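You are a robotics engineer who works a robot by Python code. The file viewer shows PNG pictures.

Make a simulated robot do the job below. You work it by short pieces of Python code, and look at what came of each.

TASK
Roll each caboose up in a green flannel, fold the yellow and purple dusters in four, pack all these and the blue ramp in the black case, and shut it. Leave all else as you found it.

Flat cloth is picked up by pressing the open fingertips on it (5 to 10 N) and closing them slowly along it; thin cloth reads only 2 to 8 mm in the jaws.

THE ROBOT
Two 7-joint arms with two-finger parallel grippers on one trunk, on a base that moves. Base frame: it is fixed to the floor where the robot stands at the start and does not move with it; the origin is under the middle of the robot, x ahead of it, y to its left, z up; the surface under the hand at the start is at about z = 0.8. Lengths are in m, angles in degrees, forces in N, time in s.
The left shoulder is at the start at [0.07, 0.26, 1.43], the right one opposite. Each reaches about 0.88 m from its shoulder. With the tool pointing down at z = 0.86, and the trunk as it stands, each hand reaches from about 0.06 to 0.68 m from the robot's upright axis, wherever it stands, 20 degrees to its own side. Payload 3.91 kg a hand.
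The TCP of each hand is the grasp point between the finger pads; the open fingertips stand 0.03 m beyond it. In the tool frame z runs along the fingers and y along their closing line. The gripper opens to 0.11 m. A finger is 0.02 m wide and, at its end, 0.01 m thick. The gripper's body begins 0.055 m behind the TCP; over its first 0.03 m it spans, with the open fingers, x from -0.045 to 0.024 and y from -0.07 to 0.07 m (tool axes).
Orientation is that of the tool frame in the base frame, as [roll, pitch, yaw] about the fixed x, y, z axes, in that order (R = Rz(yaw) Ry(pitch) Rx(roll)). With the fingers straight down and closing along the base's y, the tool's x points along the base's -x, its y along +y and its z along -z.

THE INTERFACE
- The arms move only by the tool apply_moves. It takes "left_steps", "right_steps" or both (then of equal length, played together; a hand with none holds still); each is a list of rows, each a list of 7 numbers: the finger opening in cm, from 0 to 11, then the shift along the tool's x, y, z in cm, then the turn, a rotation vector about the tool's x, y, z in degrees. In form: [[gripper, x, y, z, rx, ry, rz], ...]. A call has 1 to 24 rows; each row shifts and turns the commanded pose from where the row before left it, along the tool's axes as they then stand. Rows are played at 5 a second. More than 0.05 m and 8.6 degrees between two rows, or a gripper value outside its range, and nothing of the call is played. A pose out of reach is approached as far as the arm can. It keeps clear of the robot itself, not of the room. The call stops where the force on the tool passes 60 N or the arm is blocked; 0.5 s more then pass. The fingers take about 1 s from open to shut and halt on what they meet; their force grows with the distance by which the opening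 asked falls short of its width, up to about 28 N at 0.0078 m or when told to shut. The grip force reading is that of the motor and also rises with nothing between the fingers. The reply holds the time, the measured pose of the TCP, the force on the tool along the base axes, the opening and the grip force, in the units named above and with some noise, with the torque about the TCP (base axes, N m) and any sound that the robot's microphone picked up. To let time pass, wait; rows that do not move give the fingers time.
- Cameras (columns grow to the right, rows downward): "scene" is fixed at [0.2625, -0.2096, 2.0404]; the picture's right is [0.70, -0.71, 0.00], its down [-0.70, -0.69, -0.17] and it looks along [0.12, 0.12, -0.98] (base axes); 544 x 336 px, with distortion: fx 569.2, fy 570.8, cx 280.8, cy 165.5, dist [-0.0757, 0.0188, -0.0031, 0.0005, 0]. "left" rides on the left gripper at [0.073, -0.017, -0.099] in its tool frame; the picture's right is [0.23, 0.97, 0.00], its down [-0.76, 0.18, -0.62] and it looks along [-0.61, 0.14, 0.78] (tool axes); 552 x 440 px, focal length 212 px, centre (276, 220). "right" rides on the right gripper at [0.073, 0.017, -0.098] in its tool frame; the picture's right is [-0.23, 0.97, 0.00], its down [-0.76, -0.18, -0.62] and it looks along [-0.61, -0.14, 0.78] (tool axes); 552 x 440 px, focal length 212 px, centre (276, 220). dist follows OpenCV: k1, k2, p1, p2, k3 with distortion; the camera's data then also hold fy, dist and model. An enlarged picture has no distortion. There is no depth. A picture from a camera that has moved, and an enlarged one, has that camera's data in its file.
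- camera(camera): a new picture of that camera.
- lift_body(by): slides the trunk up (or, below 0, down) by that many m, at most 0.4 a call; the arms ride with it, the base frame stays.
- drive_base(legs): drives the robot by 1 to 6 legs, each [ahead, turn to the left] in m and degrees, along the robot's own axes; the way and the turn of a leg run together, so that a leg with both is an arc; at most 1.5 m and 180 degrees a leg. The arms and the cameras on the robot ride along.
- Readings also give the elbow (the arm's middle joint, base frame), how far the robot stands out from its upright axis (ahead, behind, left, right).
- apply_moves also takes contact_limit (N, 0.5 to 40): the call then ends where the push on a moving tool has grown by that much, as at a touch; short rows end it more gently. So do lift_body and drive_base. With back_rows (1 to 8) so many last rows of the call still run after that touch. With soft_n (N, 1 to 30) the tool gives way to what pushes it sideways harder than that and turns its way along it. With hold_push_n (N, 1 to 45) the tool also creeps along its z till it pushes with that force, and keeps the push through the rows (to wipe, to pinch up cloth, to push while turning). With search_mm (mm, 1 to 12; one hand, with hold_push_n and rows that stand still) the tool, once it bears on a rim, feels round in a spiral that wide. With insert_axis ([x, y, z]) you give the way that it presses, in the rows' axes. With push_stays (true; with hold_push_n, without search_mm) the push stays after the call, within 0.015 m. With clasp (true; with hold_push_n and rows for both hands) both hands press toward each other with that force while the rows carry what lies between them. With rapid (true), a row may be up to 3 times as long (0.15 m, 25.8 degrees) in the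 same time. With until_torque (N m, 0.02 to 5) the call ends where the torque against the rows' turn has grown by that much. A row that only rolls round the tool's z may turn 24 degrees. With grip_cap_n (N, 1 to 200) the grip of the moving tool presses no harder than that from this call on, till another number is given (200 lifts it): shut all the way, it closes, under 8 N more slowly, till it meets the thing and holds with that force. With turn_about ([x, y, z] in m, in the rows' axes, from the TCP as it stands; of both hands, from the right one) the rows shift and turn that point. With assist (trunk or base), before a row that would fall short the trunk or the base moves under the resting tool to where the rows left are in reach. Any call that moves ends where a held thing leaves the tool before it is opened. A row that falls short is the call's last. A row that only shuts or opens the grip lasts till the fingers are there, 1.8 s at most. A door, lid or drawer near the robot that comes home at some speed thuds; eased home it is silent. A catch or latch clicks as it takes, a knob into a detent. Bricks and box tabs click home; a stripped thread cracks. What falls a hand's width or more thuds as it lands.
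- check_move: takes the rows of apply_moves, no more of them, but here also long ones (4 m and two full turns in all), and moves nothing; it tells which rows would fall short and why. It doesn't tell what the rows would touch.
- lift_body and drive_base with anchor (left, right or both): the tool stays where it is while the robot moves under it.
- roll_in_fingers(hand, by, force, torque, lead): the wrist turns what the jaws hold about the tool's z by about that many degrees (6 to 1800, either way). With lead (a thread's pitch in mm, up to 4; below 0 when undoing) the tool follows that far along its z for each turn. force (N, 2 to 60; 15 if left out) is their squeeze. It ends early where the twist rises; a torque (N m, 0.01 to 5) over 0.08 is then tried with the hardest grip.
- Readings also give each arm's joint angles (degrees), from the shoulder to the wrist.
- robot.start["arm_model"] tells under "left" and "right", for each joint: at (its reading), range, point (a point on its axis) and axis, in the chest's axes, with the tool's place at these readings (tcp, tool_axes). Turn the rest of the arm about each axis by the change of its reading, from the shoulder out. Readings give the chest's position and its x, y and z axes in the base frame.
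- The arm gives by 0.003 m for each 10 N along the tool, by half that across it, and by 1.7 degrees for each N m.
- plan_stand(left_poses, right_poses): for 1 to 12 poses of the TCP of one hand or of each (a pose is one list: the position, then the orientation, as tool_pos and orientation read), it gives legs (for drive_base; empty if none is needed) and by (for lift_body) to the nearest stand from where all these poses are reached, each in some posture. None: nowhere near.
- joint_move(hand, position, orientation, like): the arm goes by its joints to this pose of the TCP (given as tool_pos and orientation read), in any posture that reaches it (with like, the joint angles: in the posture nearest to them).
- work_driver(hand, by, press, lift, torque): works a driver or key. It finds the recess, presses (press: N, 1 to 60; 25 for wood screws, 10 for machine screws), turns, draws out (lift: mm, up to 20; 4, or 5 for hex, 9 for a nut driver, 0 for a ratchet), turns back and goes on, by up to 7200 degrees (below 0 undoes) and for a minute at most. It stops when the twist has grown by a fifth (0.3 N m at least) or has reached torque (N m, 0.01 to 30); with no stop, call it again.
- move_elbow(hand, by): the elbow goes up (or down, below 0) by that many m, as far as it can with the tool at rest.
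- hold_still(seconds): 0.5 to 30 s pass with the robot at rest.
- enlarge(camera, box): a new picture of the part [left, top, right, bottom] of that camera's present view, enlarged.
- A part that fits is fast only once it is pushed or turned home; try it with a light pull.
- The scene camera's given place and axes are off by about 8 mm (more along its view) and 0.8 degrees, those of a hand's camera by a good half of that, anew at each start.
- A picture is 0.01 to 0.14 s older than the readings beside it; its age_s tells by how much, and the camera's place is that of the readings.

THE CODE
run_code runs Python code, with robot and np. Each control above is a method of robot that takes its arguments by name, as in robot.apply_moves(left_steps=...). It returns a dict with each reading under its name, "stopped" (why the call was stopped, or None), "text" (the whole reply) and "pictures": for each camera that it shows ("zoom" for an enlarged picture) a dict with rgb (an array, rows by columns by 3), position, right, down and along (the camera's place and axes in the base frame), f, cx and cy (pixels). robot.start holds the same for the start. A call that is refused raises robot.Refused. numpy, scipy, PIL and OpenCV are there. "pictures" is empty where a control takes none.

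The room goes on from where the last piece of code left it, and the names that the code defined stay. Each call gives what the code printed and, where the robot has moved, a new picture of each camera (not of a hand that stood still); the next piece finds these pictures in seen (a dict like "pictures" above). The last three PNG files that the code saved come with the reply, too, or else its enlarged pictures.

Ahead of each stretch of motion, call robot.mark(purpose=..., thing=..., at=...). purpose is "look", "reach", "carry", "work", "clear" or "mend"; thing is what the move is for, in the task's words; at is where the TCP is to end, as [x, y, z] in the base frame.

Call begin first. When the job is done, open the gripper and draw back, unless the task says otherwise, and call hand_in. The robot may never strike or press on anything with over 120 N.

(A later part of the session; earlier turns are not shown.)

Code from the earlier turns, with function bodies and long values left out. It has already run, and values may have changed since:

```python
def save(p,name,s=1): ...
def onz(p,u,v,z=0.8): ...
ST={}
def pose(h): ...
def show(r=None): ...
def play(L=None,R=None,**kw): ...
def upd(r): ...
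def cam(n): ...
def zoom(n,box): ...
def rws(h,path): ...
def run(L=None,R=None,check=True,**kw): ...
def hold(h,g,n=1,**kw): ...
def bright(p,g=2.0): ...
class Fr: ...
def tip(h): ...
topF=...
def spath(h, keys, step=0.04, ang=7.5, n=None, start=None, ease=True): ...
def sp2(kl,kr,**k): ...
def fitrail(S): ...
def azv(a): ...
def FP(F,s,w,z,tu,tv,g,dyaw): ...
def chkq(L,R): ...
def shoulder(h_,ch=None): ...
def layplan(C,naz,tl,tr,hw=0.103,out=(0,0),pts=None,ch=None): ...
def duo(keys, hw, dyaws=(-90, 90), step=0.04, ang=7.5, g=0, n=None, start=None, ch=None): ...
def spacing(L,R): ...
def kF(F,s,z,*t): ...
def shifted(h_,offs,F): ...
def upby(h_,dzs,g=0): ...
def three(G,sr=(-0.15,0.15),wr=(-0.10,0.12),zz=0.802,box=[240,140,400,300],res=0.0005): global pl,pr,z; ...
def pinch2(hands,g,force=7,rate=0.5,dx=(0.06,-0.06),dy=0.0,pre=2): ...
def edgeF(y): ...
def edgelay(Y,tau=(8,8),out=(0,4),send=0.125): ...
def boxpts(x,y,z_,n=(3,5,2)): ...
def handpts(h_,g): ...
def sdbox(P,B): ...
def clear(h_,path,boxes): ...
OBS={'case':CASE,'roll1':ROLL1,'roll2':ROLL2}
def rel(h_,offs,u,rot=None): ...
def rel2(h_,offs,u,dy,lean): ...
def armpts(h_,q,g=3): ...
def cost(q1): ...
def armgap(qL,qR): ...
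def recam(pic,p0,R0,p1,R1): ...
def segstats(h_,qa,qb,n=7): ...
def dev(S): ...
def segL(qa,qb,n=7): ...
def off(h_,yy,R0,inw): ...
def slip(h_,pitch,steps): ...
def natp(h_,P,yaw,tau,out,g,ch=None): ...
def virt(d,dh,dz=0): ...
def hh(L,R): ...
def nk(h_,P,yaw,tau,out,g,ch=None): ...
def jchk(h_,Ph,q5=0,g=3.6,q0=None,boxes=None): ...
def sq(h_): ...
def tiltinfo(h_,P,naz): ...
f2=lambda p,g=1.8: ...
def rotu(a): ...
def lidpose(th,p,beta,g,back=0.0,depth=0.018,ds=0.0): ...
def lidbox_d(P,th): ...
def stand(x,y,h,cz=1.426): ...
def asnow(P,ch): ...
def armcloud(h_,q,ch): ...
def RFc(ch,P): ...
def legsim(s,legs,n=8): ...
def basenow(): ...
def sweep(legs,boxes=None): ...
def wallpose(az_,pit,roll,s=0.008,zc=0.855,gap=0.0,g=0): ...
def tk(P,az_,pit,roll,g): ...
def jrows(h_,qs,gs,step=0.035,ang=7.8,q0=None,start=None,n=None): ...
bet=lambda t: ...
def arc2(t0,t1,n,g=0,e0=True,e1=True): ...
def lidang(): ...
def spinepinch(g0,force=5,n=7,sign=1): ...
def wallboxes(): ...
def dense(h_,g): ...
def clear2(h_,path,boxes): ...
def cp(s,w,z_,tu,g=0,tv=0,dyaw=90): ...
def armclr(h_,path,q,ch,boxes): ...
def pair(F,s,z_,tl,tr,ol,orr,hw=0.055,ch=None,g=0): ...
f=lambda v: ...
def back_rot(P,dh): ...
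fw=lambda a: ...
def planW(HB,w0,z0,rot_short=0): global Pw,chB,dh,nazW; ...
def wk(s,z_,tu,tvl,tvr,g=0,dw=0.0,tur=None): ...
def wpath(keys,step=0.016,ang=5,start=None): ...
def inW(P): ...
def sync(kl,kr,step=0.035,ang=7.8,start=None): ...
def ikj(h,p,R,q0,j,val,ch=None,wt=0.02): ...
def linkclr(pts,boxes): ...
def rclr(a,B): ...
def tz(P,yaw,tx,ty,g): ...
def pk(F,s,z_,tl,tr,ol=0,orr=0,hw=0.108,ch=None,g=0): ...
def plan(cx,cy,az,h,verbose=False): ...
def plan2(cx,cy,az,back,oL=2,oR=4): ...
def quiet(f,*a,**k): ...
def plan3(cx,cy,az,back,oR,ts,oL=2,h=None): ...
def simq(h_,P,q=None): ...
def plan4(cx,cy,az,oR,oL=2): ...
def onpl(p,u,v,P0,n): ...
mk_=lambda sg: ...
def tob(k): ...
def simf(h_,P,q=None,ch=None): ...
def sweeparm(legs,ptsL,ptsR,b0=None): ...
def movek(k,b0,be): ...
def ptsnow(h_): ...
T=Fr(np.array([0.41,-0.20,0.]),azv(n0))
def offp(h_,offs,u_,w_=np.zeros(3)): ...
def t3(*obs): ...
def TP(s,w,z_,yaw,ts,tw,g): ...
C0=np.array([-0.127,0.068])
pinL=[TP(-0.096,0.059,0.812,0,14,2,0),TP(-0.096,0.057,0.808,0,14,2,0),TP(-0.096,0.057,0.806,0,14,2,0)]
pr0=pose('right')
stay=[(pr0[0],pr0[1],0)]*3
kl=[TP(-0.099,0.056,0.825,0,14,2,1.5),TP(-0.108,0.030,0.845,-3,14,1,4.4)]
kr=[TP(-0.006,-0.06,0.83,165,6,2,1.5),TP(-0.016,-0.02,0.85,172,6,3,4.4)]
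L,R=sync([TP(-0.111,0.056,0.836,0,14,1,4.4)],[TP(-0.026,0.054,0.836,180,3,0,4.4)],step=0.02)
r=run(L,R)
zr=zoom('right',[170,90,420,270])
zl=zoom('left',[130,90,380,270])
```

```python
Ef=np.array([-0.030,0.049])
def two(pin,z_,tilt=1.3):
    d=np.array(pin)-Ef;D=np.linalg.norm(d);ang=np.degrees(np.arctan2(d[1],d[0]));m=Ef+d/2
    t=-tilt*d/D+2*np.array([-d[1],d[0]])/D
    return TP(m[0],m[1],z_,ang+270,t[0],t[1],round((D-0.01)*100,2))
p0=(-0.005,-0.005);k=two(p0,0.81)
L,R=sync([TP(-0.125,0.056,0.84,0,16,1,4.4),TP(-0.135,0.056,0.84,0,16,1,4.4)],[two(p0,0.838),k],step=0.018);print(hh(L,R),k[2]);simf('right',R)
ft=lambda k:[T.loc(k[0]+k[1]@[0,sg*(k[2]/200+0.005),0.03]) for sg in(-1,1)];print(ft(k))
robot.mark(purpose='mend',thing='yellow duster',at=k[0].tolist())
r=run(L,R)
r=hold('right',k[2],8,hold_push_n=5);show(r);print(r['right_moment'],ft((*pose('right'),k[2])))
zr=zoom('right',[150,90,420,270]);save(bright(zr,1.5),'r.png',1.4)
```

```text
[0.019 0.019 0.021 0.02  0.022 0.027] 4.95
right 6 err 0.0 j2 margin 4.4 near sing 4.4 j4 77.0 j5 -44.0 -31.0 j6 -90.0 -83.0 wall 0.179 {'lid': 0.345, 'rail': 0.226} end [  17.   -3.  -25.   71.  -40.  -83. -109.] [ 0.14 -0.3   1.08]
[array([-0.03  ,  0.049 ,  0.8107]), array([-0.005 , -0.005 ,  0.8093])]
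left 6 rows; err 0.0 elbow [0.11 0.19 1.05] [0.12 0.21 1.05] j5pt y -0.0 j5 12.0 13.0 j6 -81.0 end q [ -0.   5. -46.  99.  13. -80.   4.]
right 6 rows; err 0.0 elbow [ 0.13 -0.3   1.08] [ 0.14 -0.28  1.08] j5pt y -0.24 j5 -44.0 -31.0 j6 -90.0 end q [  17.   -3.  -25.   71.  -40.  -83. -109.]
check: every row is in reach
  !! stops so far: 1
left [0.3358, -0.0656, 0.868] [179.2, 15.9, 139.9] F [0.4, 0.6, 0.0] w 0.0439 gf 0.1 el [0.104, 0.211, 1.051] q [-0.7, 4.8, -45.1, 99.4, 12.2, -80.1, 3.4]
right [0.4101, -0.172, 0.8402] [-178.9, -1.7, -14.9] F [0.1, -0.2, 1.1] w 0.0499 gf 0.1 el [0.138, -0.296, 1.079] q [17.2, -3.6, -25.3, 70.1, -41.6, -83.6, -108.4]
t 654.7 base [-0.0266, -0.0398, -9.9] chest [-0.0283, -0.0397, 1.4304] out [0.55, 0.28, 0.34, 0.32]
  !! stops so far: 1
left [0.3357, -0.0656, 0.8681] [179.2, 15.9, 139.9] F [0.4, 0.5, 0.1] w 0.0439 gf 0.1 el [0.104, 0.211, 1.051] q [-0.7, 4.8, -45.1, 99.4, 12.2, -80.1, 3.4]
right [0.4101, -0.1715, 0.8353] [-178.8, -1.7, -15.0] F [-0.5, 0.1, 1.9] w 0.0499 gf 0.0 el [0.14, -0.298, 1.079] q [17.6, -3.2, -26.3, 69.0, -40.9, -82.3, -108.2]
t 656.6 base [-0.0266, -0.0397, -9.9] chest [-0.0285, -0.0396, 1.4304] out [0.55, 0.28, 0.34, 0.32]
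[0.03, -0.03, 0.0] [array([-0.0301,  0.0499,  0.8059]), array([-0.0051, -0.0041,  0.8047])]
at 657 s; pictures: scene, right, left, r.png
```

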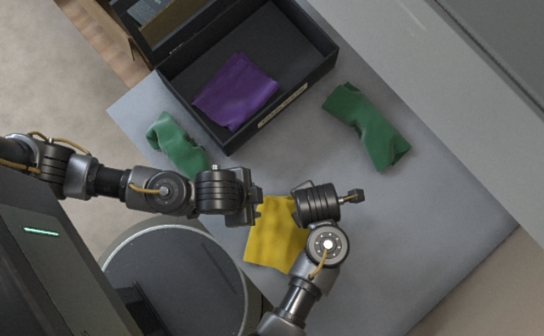

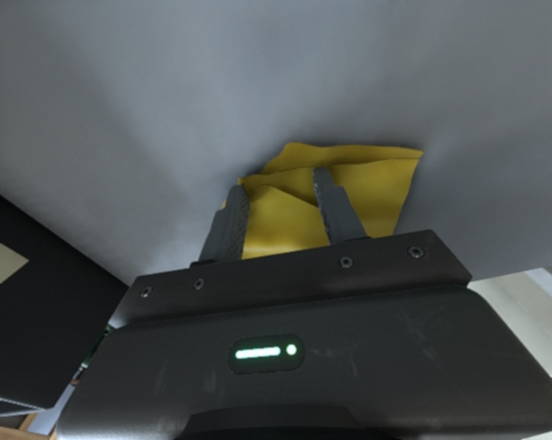

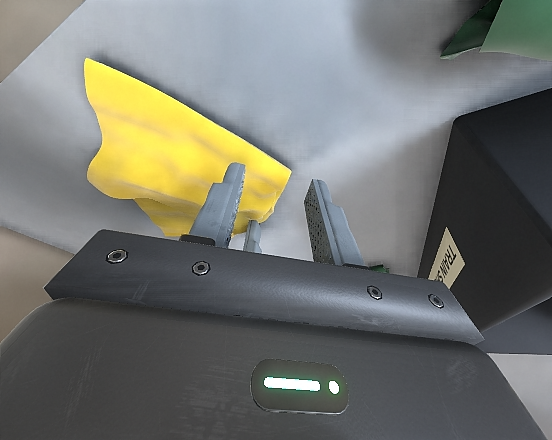

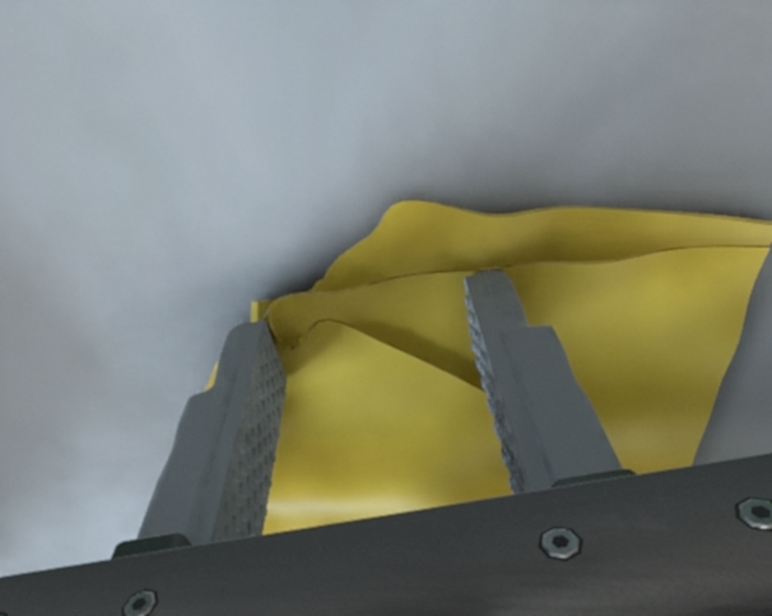

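```python
z0=tip('right')[2]
k=two(p0,z0,3.0);rows=rws('right',[k])+[[k[2],0,0,0,0,0,0]]*4
r=play(R=rows,hold_push_n=5.5);print(r['right_contact_force'],r['right_moment'],ft((*pose('right'),k[2])))
z0=tip('right')[2]
pts_=[np.array(p0)+(np.array([-0.020,-0.027])-np.array(p0))*t for t in np.linspace(0,1,7)[1:]]
PR=[two(p_,z0,np.degrees(0.003/np.linalg.norm(p_-Ef))) for p_ in pts_]
r=play(R=rws('right',PR)+[[PR[-1][2],0,0,0,0,0,0]],hold_push_n=5);show(r);print(r['right_moment'],ft((*pose('right'),PR[-1][2])))
zr=zoom('right',[150,90,420,270]);save(bright(zr,1.5),'r.png',1.4)
three(T,(-0.17,0.05),(-0.12,0.12),0.804,box=[240,150,390,290],res=0.0005)
```

```text
!! stops so far: 1
[-0.6, 0.4, 5.4] [0.02, 0.02, -0.01] [array([-0.0296,  0.049 ,  0.8057]), array([-0.0045, -0.0049,  0.8025])]
  !! stops so far: 1
left [0.3355, -0.0655, 0.8683] [179.2, 16.0, 139.9] F [0.6, 0.7, 0.1] w 0.0439 gf 0.2 el [0.104, 0.211, 1.051] q [-0.7, 4.8, -45.1, 99.4, 12.2, -80.1, 3.4]
right [0.3964, -0.176, 0.8335] [-177.8, -2.0, -32.2] F [1.1, -1.0, 6.2] w 0.0667 gf 0.1 el [0.115, -0.298, 1.07] q [13.6, -2.5, -26.1, 74.1, -33.7, -83.3, -98.2]
t 659.5 base [-0.0266, -0.0398, -9.9] chest [-0.0288, -0.0395, 1.4305] out [0.52, 0.28, 0.34, 0.32]
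[-0.12, 0.08, 0.04] [array([-0.03 ,  0.049,  0.805]), array([-0.0198, -0.027 ,  0.8021])]
at 659 s; pictures: scene, right, r.png, a.png
```

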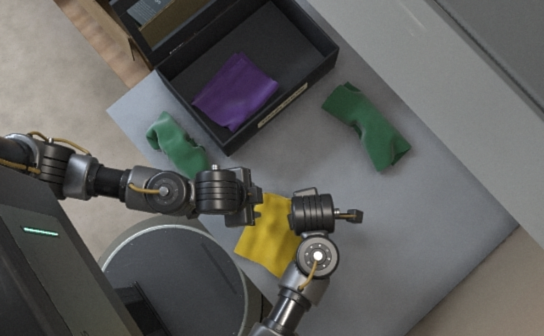

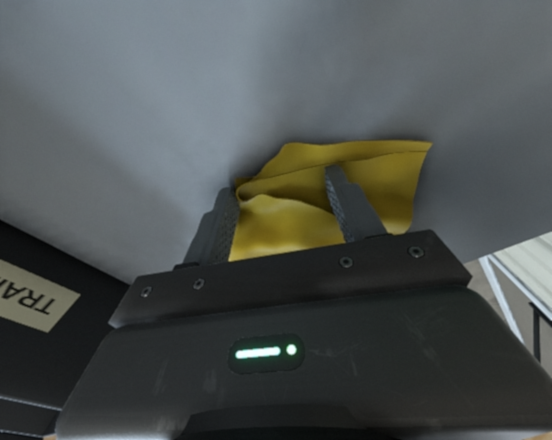

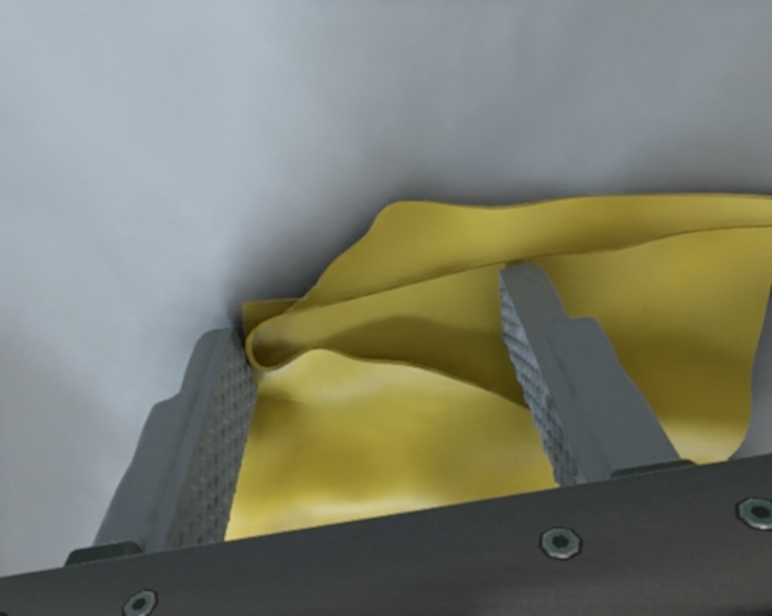

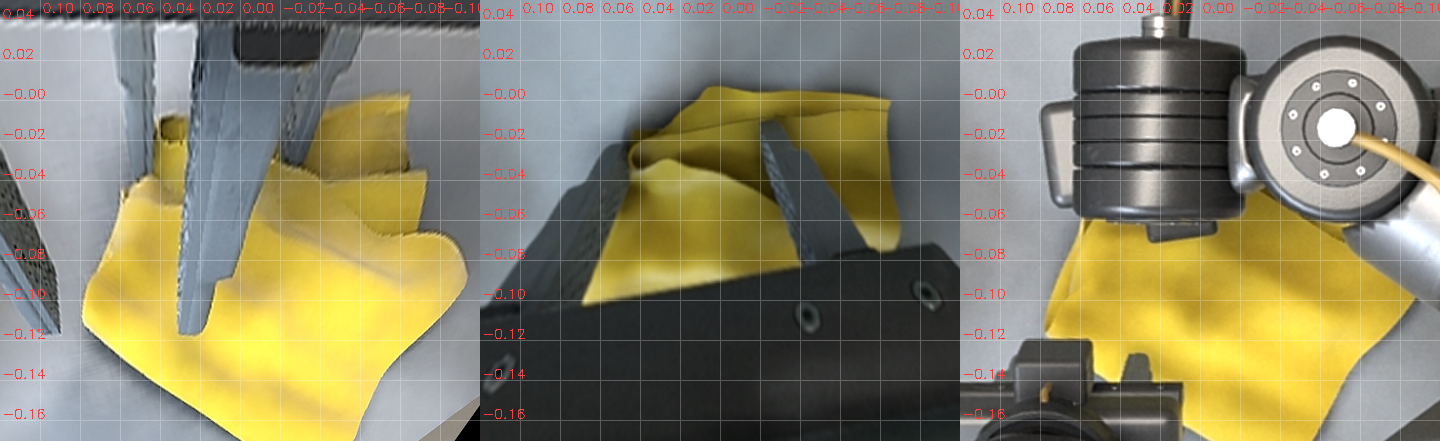

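```python
e0=T.P(-0.116,0.077,0);e1=T.P(-0.017,0.044,0);dv=e0-e1
Q=Fr((e0+e1)/2,azv(np.degrees(np.arctan2(dv[1],dv[0]))-90));print(Q.O,Q.az,np.linalg.norm(dv))
def QP(h_,s,w,z_,tu,tv,g):return FP(Q,s,w,z_,tu,tv,g,-90 if h_=='left' else 90)
pr0=pose('right')
kl=[(pose('left')[0]+[0,0,0.001],pose('left')[1],4.2),QP('left',-0.0085,0.042,0.832,0,-15,3.5)]
kr=[(pr0[0]+[0.002,0,0.028],pr0[1],6.2),QP('right',-0.0085,-0.04,0.832,0,-1,3.5)]
L,R=sync(kl,kr,step=0.02,ang=7.5);print(hh(L,R));simf('left',L);simf('right',R)
robot.mark(purpose='reach',thing='yellow duster',at=R[-1][0].tolist())
r=run(L,R)
three(Q,(-0.19,0.04),(-0.13,0.11),0.804,box=[235,160,375,290],res=0.00045)
zr=zoom('right',[190,110,400,260]);save(bright(zr,1.5),'r.png',1.4)
zl=zoom('left',[150,110,360,260]);save(bright(zl,1.2),'l.png',1.4)
```

```text
[ 0.3976 -0.111   0.    ] 31.765051177078 0.10435516278555651
[0.034 0.038 0.04  0.036 0.024 0.017]
left 6 err 0.0 j2 margin 2.9 near sing None j4 100.0 j5 -7.0 12.0 j6 -80.0 -80.0 wall 0.635 {'lid': 0.202, 'rail': 0.3} end [ -2.  -4. -27.  94.  -7. -80. -15.] [0.09 0.16 1.05]
right 6 err 0.0 j2 margin 3.2 near sing 3.2 j4 79.0 j5 -36.0 -21.0 j6 -91.0 -87.0 wall 0.183 {'lid': 0.347, 'rail': 0.23} end [ 15.  -7. -27.  74. -21. -91. -82.] [ 0.13 -0.27  1.08]
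left 6 rows; err 0.0 elbow [0.09 0.16 1.05] [0.1  0.21 1.05] j5pt y 0.02 j5 -7.0 12.0 j6 -80.0 end q [ -2.  -4. -27.  94.  -7. -80. -15.]
right 6 rows; err 0.0 elbow [ 0.11 -0.29  1.07] [ 0.13 -0.27  1.08] j5pt y -0.24 j5 -36.0 -21.0 j6 -91.0 end q [ 15.  -7. -27.  74. -21. -91. -82.]
check: every row is in reach
  !! stops so far: 1
left [0.3643, -0.0736, 0.861] [179.8, 15.1, 121.7] F [0.0, 0.7, 0.2] w 0.035 gf 0.1 el [0.095, 0.162, 1.053] q [-1.7, -3.9, -26.9, 93.7, -6.8, -79.8, -15.1]
right [0.4106, -0.1489, 0.8606] [179.8, -1.2, -58.2] F [0.4, -0.2, 0.5] w 0.0348 gf 0.1 el [0.129, -0.269, 1.077] q [15.3, -7.2, -27.6, 74.0, -22.4, -90.9, -81.0]
t 661.1 base [-0.0266, -0.0397, -9.9] chest [-0.0281, -0.0397, 1.4304] out [0.51, 0.28, 0.32, 0.32]
at 661 s; pictures: scene, right, left, a.png, r.png, l.png
```

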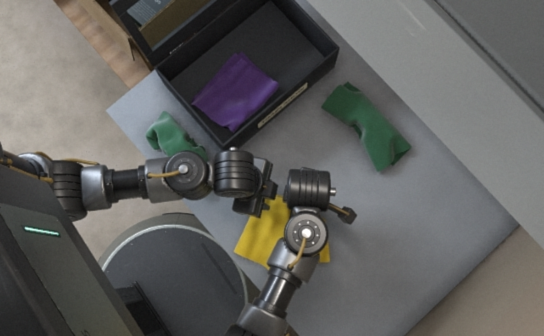

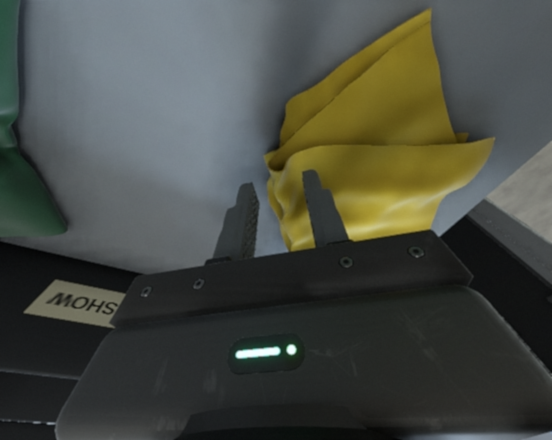

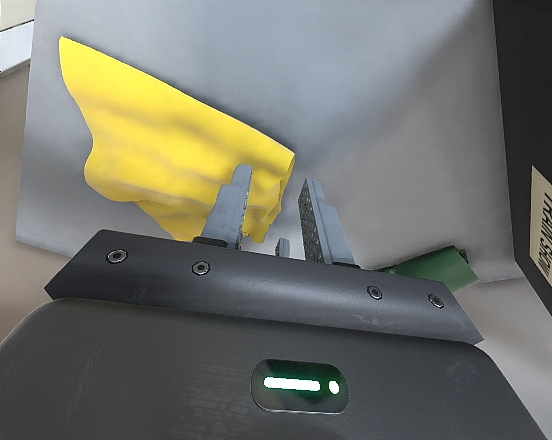

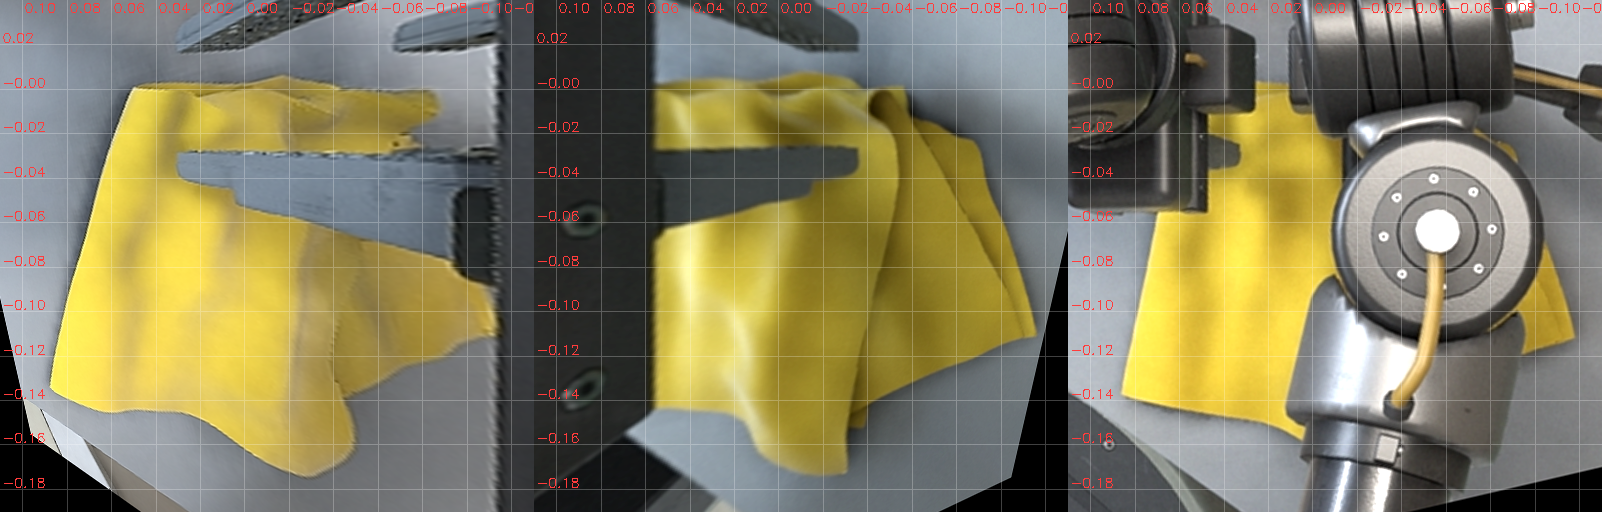

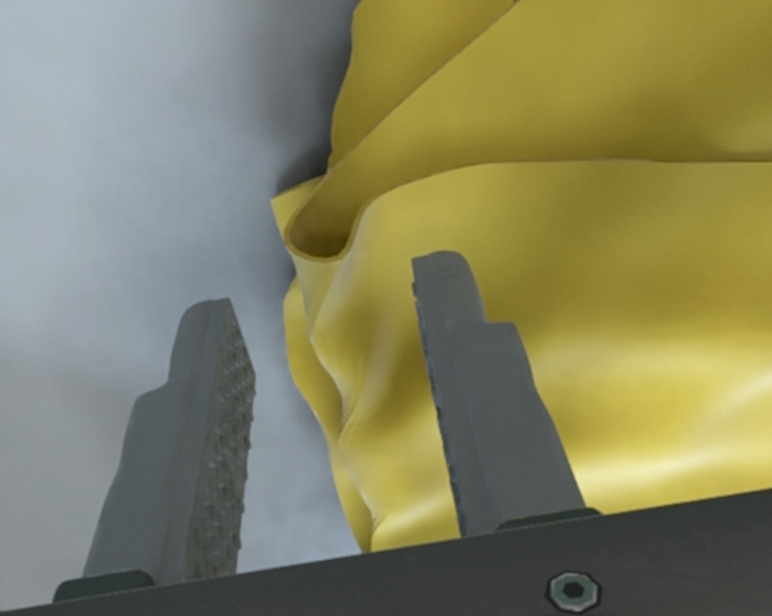

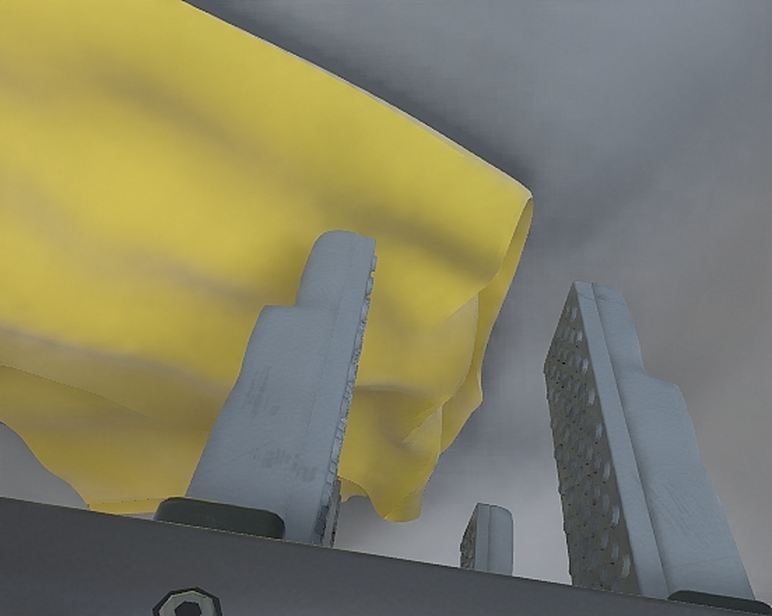

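```python
L,R=sp2([QP('left',-0.007,0.037,0.811,-3.8,-15,3.6)],[QP('right',-0.007,-0.040,0.809,-4,0,3.6)],step=0.012);print(hh(L,R));simf('left',L);simf('right',R)
r=run(L,R)
m0=[np.array(r[h+'_moment']) for h in('left','right')]
r=hold('both',3.6,7,hold_push_n=6);show(r)
for h,m in zip(('left','right'),m0):
    M=np.array(r[h+'_moment'])-m;Fz=r[h+'_contact_force'][2];p_,R_=pose(h)
    Mt=M-np.cross(0.03*R_[:,2],r[h+'_contact_force']);print(h,'centre of pressure s',round(float(-(Mt@azv(Q.az+90))/Fz),4),[Q.loc(p_+R_@[0,sg*0.023,0.03]) for sg in(-1,1)])
zr=zoom('right',[200,120,380,240]);zl=zoom('left',[180,120,360,240]);save(np.hstack([bright(zl,1.2),bright(zr,1.5)]),'a.png',1.3)
```

```text
[0.016 0.015]
left 2 err 0.0 j2 margin -0.1 near sing None j4 91.0 j5 -17.0 -9.0 j6 -79.0 -77.0 wall 0.618 {'lid': 0.189, 'rail': 0.298} end [ -1.  -7. -19.  88. -17. -77. -13.] [0.1  0.14 1.06]
right 2 err 0.0 j2 margin 2.7 near sing 2.7 j4 69.0 j5 -22.0 -21.0 j6 -90.0 -89.0 wall 0.209 {'lid': 0.34, 'rail': 0.231} end [ 19.  -9. -28.  65. -21. -89. -82.] [ 0.15 -0.26  1.09]
left 2 rows; err 0.0 elbow [0.09 0.14 1.05] [0.1  0.15 1.06] j5pt y 0.02 j5 -17.0 -9.0 j6 -79.0 end q [ -1.  -7. -19.  88. -17. -77. -13.]
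right 2 rows; err 0.0 elbow [ 0.14 -0.27  1.08] [ 0.15 -0.26  1.09] j5pt y -0.19 j5 -22.0 -21.0 j6 -90.0 end q [ 19.  -9. -28.  65. -21. -89. -82.]
check: every row is in reach
  !! stops so far: 1
left [0.3696, -0.0749, 0.8401] [-176.0, 14.9, 122.9] F [0.4, 0.6, 0.2] w 0.035 gf 0.1 el [0.094, 0.138, 1.057] q [-1.5, -8.3, -18.5, 87.8, -11.2, -77.7, -18.8]
right [0.4146, -0.1473, 0.8389] [176.0, 0.2, -58.2] F [-0.3, -0.2, 0.4] w 0.0348 gf 0.0 el [0.161, -0.268, 1.092] q [20.5, -8.2, -26.6, 62.1, -33.9, -87.6, -70.4]
t 662.5 base [-0.0267, -0.0397, -9.9] chest [-0.0287, -0.0396, 1.4308] out [0.52, 0.28, 0.32, 0.32]
  !! stops so far: 1
left [0.3702, -0.077, 0.8328] [-176.2, 14.8, 122.9] F [-1.6, 2.1, 6.0] w 0.0348 gf 0.1 el [0.098, 0.138, 1.057] q [-0.9, -8.0, -19.3, 85.8, -10.6, -76.2, -18.5]
right [0.4146, -0.1473, 0.8327] [176.0, 0.1, -58.2] F [0.3, -0.1, 5.1] w 0.0348 gf 0.2 el [0.164, -0.27, 1.093] q [21.0, -7.9, -27.8, 60.5, -33.2, -86.0, -70.2]
t 664.2 base [-0.0267, -0.0397, -9.9] chest [-0.0294, -0.0392, 1.4309] out [0.52, 0.28, 0.32, 0.32]
left centre of pressure s 0.0222 [array([-0.0302,  0.0356,  0.8053]), array([0.0157, 0.0357, 0.8024])]
right centre of pressure s -0.0219 [array([ 0.0161, -0.0398,  0.8012]), array([-0.0297, -0.0398,  0.8044])]
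at 664 s; pictures: scene, right, left, a.png
```

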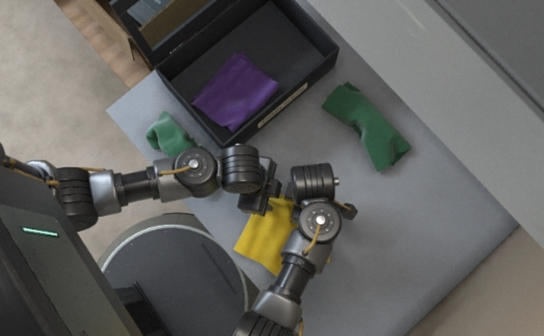

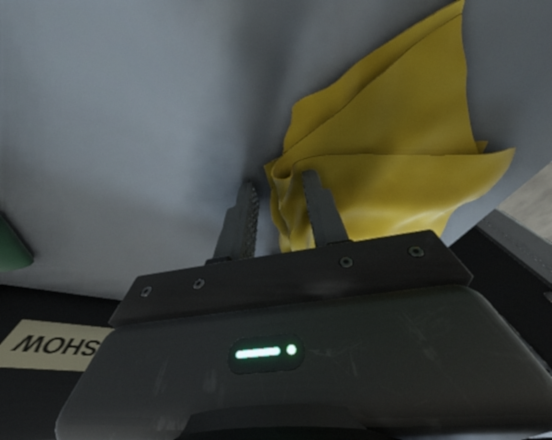

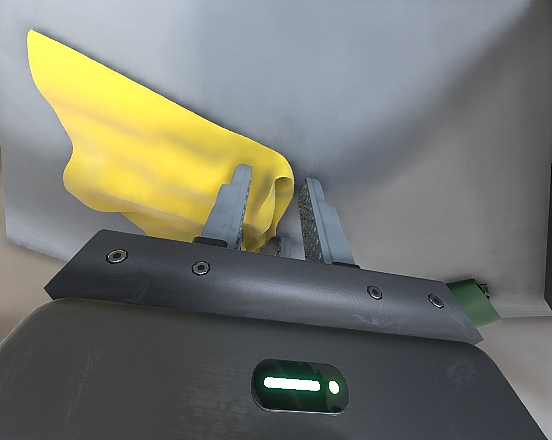

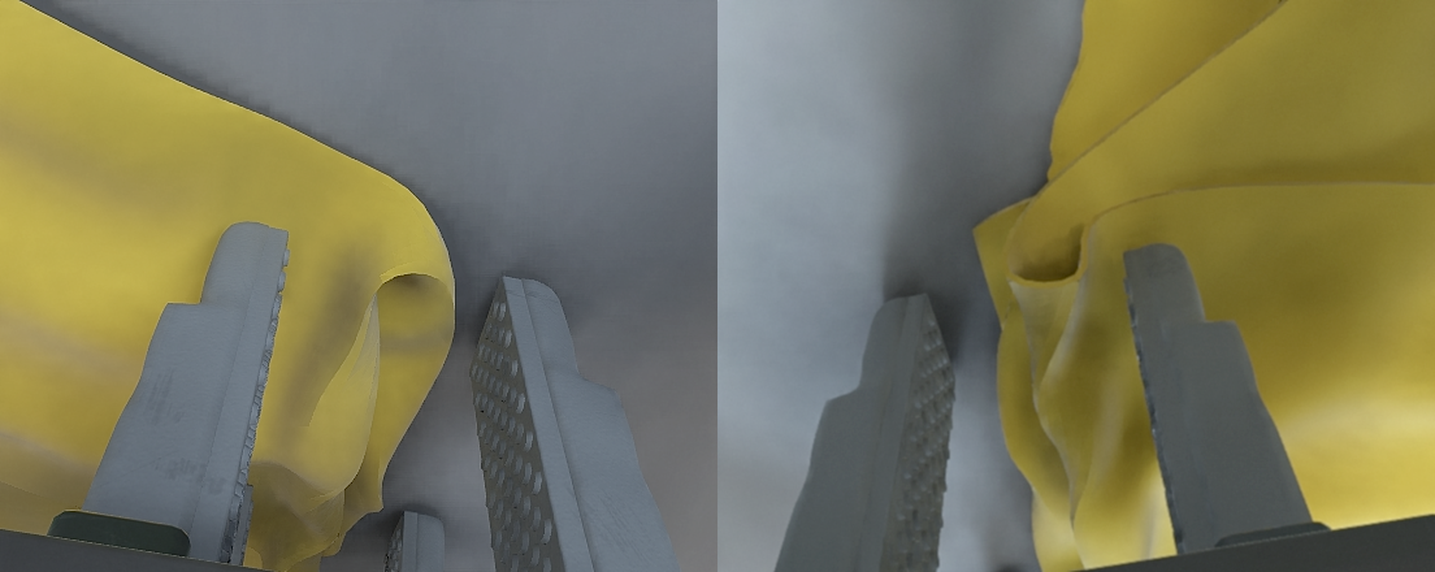

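```python
tl_=Q.loc(tip('left'));tr_=Q.loc(tip('right'))
aL=rws('left',[QP('left',tl_[0],tl_[1],tl_[2],-2.9,-15,3.6)]);aR=rws('right',[QP('right',tr_[0],tr_[1],tr_[2],-5.5,0,3.6)])
print(pose('left')[1][:,1]@azv(Q.az),pose('right')[1][:,1]@azv(Q.az))
n=8;g0=3.6;gs=[round(g0-g0/n*i,3) for i in range(1,n)]+[0.0];dy=0.5*(g0-0.4)/(n-1)
mk_=lambda a,sg:a+[[g0,0,0,0,0,0,0]]*3+[[g,0,sg*dy*(i>0),0,0,0,0] for i,g in enumerate(gs)]+[[0,0,0,0,0,0,0]]*2
robot.mark(purpose='work',thing='yellow duster',at=Q.P(-0.023,-0.04,0.833).tolist())
r=play(L=mk_(aL,-1),R=mk_(aR,1),hold_push_n=6);show(r);print(Q.loc(tip('left')),Q.loc(tip('right')))
zr=zoom('right',[200,120,380,240]);zl=zoom('left',[180,120,360,240]);save(np.hstack([bright(zl,1.2),bright(zr,1.5)]),'a.png',1.3)
```

```text
0.997941041243763 -0.9975637904172175
  !! stops so far: 1
left [0.3568, -0.0857, 0.8336] [-177.0, 15.2, 122.5] F [1.5, 1.3, 5.5] w 0.0065 gf 9.0 el [0.092, 0.145, 1.056] q [-1.9, -6.8, -23.7, 87.1, -8.1, -75.4, -16.8]
right [0.4023, -0.1546, 0.8356] [174.8, -0.3, -58.1] F [0.7, 1.1, 6.8] w 0.0074 gf 11.3 el [0.151, -0.272, 1.087] q [19.0, -7.4, -26.6, 64.1, -34.7, -89.0, -69.9]
t 667.1 base [-0.0266, -0.0397, -9.9] chest [-0.0292, -0.039, 1.4308] out [0.51, 0.28, 0.32, 0.32]
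[-0.0229  0.0351  0.8047] [-0.0217 -0.0397  0.8057]
at 667 s; pictures: scene, right, left, a.png
```

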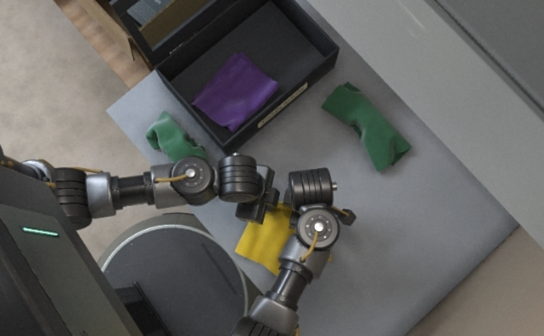

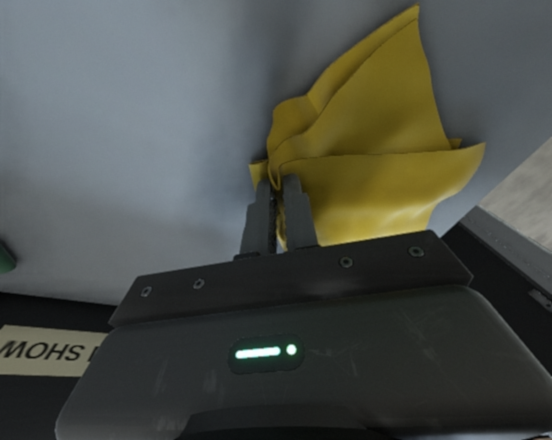

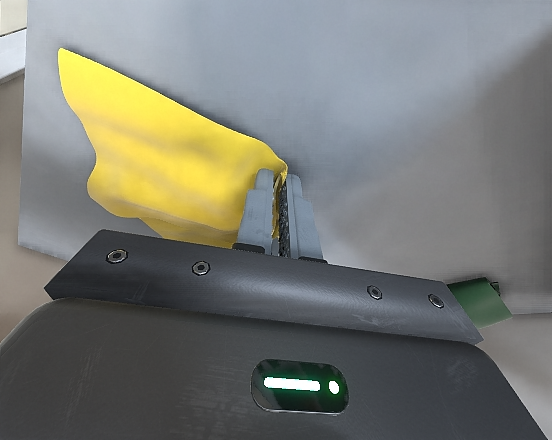

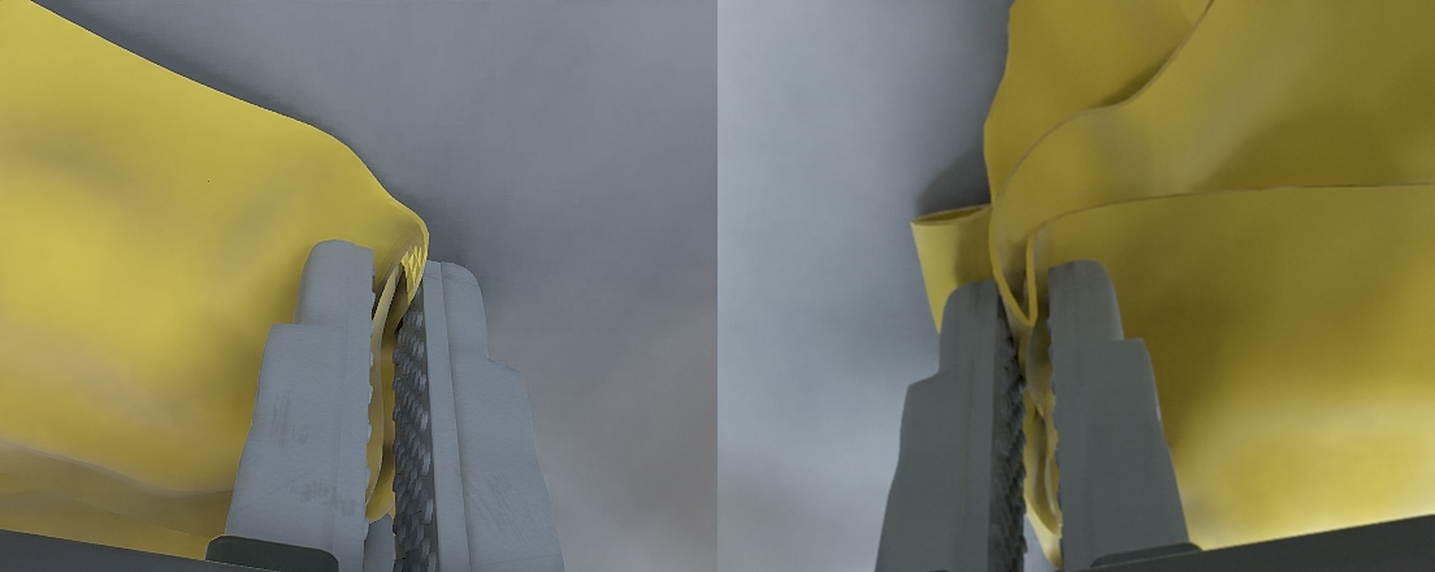

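```python
gs=[1.2,1.6,2.0]
rows=[[0.74,0,0,0,0,0,0]]*0+[[g,0,-0.21*(i>0),0,0,0,0] for i,g in enumerate(gs)]+[[2.0,0,-0.21,0,0,0,0],[2.0,0,0,0,0,0,0]]
robot.mark(purpose='mend',thing='yellow duster',at=Q.P(-0.016,-0.04,0.835).tolist())
m0=np.array(r['right_moment'])
r=play(R=rows,hold_push_n=3.5);show(r)
def cop(h,Fr_,m0=np.zeros(3)):
    M=np.array(ST[h+'_moment'])-m0;F_=np.array(ST[h+'_contact_force']);p_,R_=pose(h);Mt=M-np.cross(0.03*R_[:,2],F_);g=ST[h+'_width']
    print(h,'F',F_,'cop s',round(float(-(Mt@azv(Fr_.az+90))/F_[2]),4),[Fr_.loc(p_+R_@[0,sg*(g/2+0.005),0.03]) for sg in(-1,1)])
cop('right',Q)
zr=zoom('right',[215,130,335,220]);save(bright(zr,1.5),'a.png',1.5)
topF(cam('right'),Q,(-0.06,0.03),(-0.10,0.0),0.803,name='b.png',res=0.00015,gain=1.4,grid=0.01)
```

```text
!! stops so far: 1
left [0.3568, -0.0859, 0.8336] [-177.0, 15.2, 122.5] F [1.3, 1.3, 5.6] w 0.0065 gf 8.9 el [0.092, 0.145, 1.056] q [-1.9, -6.8, -23.7, 87.1, -8.2, -75.5, -16.8]
right [0.406, -0.1524, 0.8334] [174.7, 0.0, -58.3] F [-0.2, -0.7, 3.0] w 0.0197 gf 0.5 el [0.157, -0.271, 1.09] q [19.9, -7.8, -26.8, 62.1, -34.2, -88.2, -70.0]
t 668.7 base [-0.0267, -0.0397, -9.9] chest [-0.029, -0.0395, 1.4308] out [0.52, 0.28, 0.32, 0.32]
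right F [-0.2 -0.7  3. ] cop s -0.0039 [array([-0.0027, -0.0397,  0.8022]), array([-0.0323, -0.0396,  0.8049])]
at 669 s; pictures: scene, right, a.png, b.png
```

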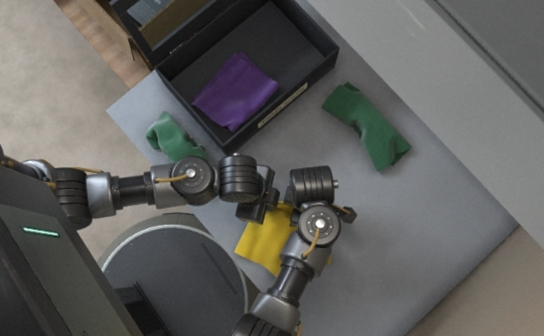

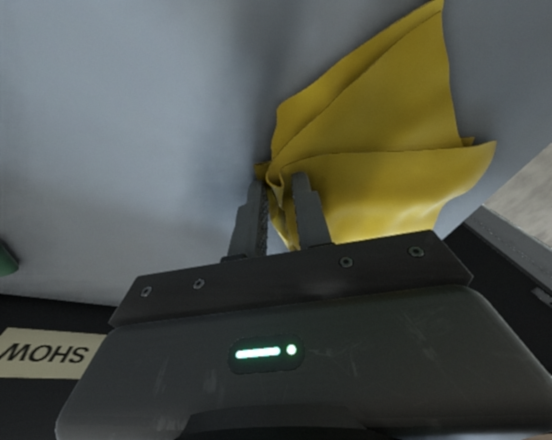

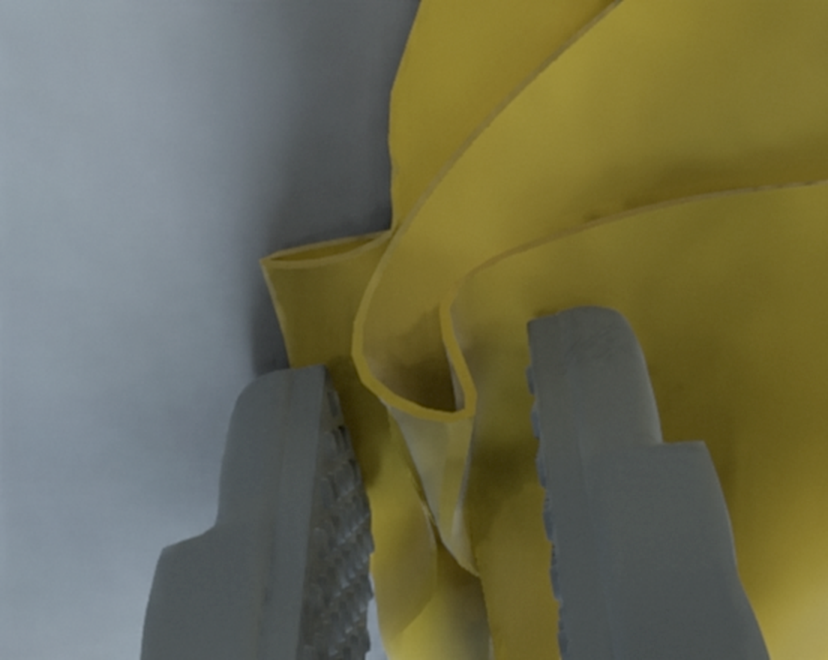

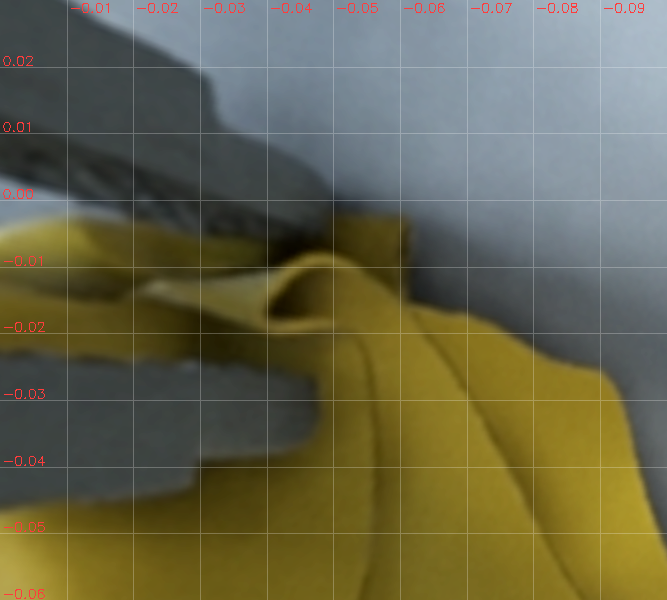

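```python
pr=cam('right');pl=cam('left')
z1=zoom('right',[440,110,520,190]);z2=zoom('left',[60,160,140,240]);z3=zoom('scene',[250,240,320,300])
save(bright(z1,1.6),'a.png',1.3);save(bright(z2,1.1),'b.png',1.3);save(bright(z3,1.3),'c.png',1.5)
print(Q.loc(onz(pr,496,141,0.803)),Q.loc(onz(pr,496,141,0.82)),Q.loc(onz(pr,473,137,0.801)))
```

```text
[-0.1728 -0.0326  0.803 ] [-0.1538 -0.043   0.82  ] [-0.1564 -0.0391  0.801 ]
at 669 s; pictures: a.png, b.png, c.png
```

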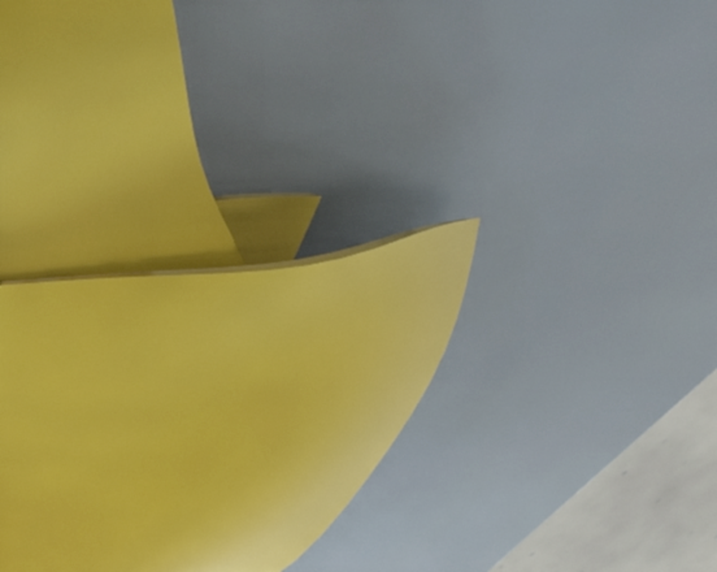

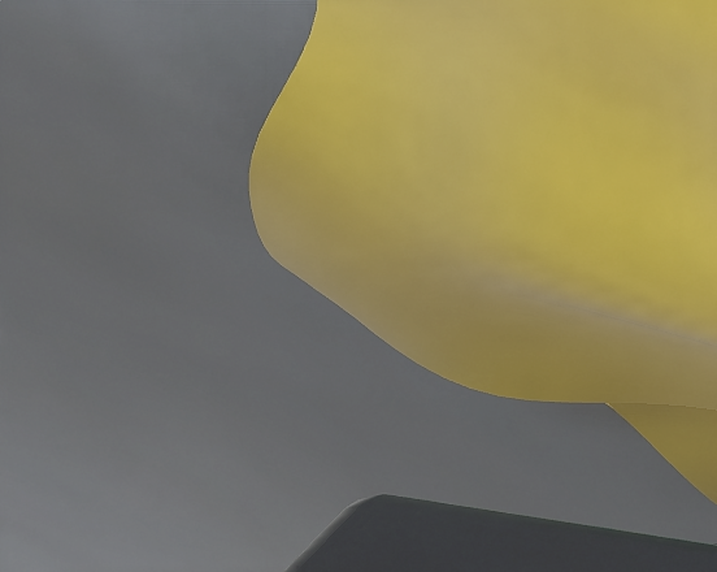

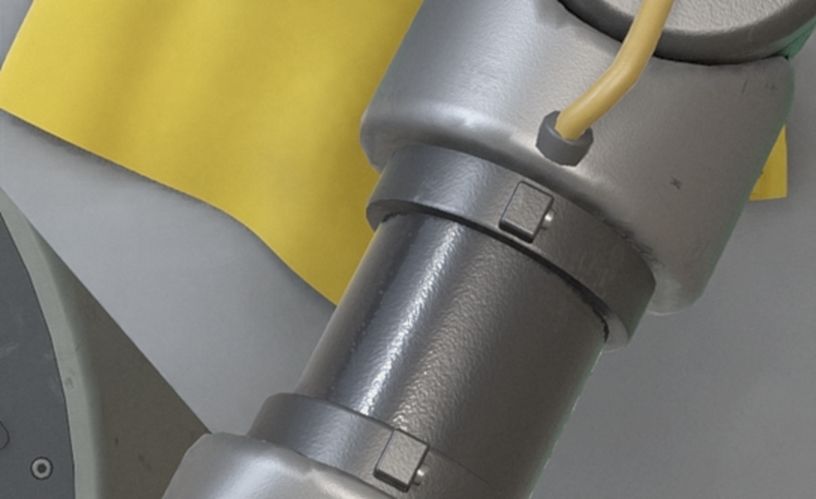

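```python
pr_old=z1;pr0=pose('right')
kr=[(pr0[0]+[0,0,0.035],pr0[1],2.6),QP('right',-0.085,-0.055,0.868,4,2,2.6),QP('right',-0.155,-0.035,0.845,8,2,2.6)]
R=spath('right',kr,step=0.03);Ls=[(*pose('left'),0)]*len(R);print(hh(Ls,R));simf('right',R);print(chkq(None,R))
print(hh(Ls[:1],[QP('right',-0.15,-0.025,0.804,8,2,2.6)]));simf('right',[QP('right',-0.15,-0.025,0.804,8,2,2.6)])
```

```text
[0.013 0.018 0.028 0.04  0.04  0.035 0.026 0.021]
right 8 err 0.0 j2 margin -0.2 near sing -0.1 j4 107.0 j5 -39.0 -21.0 j6 -100.0 -91.0 wall 0.205 {'lid': 0.343, 'rail': 0.217} end [ -12.   -5.   -9.  107.  -22.  -91. -102.] [-0.04 -0.26  1.06]
every row is in reach
[0.006]
right 1 err 0.0 j2 margin 9.2 near sing 9.2 j4 97.0 j5 -44.0 -44.0 j6 -82.0 -82.0 wall 0.158 {'lid': 0.452, 'rail': 0.367} end [ -7.   2. -15.  97. -44. -82. -73.] [-0.02 -0.31  1.05]
at 669 s; pictures: scene
```

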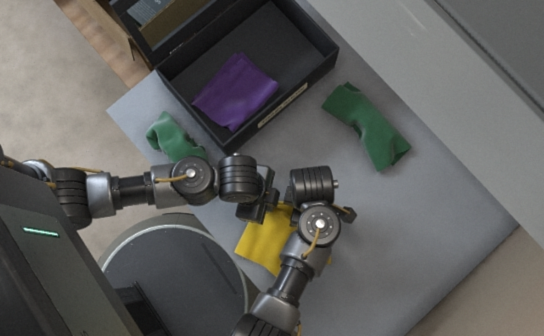

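```python
kr=[QP('right',-0.022,-0.05,0.832,-5,-2,2.6),QP('right',-0.09,-0.07,0.85,1,-4,2.6),QP('right',-0.16,-0.042,0.838,8,-2,2.6)]
R=spath('right',kr,step=0.03);Ls=[(*pose('left'),0)]*len(R);print(hh(Ls,R));simf('right',R)
robot.mark(purpose='mend',thing='yellow duster',at=R[-1][0].tolist())
r=run(R=R)
pr=cam('right');z4=zoom('right',[200,110,380,250]);save(bright(z4,1.5),'a.png',1.6)
topF(pr,Q,(-0.21,-0.09),(-0.09,0.05),0.802,name='b.png',res=0.0002,gain=1.4,grid=0.01)
```

```text
[0.014 0.028 0.037 0.042 0.039 0.033 0.022 0.022]
right 8 err 0.0 j2 margin 3.5 near sing 3.5 j4 106.0 j5 -44.0 -35.0 j6 -98.0 -88.0 wall 0.167 {'lid': 0.345, 'rail': 0.225} end [ -9.   1. -11. 106. -44. -88. -76.] [-0.03 -0.3   1.05]
right 8 rows; err 0.0 elbow [-0.03 -0.3   1.05] [ 0.15 -0.27  1.09] j5pt y -0.3 j5 -44.0 -35.0 j6 -98.0 end q [ -9.   1. -11. 106. -44. -88. -76.]
check: every row is in reach
  !! stops so far: 1
left [0.3566, -0.0861, 0.8336] [-176.9, 15.2, 122.5] F [0.8, 1.4, 5.9] w 0.0065 gf 8.2 el [0.092, 0.145, 1.056] q [-1.9, -6.9, -23.6, 87.1, -8.2, -75.5, -16.9]
right [0.2795, -0.232, 0.8677] [-172.1, -2.0, -58.7] F [-0.2, 0.0, 0.4] w 0.0259 gf 0.0 el [-0.032, -0.301, 1.052] q [-8.9, 0.7, -11.3, 105.5, -45.6, -88.4, -74.6]
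t 671.0 base [-0.0266, -0.0397, -9.9] chest [-0.029, -0.0397, 1.4308] out [0.44, 0.28, 0.32, 0.32]
at 671 s; pictures: scene, right, a.png, b.png
```

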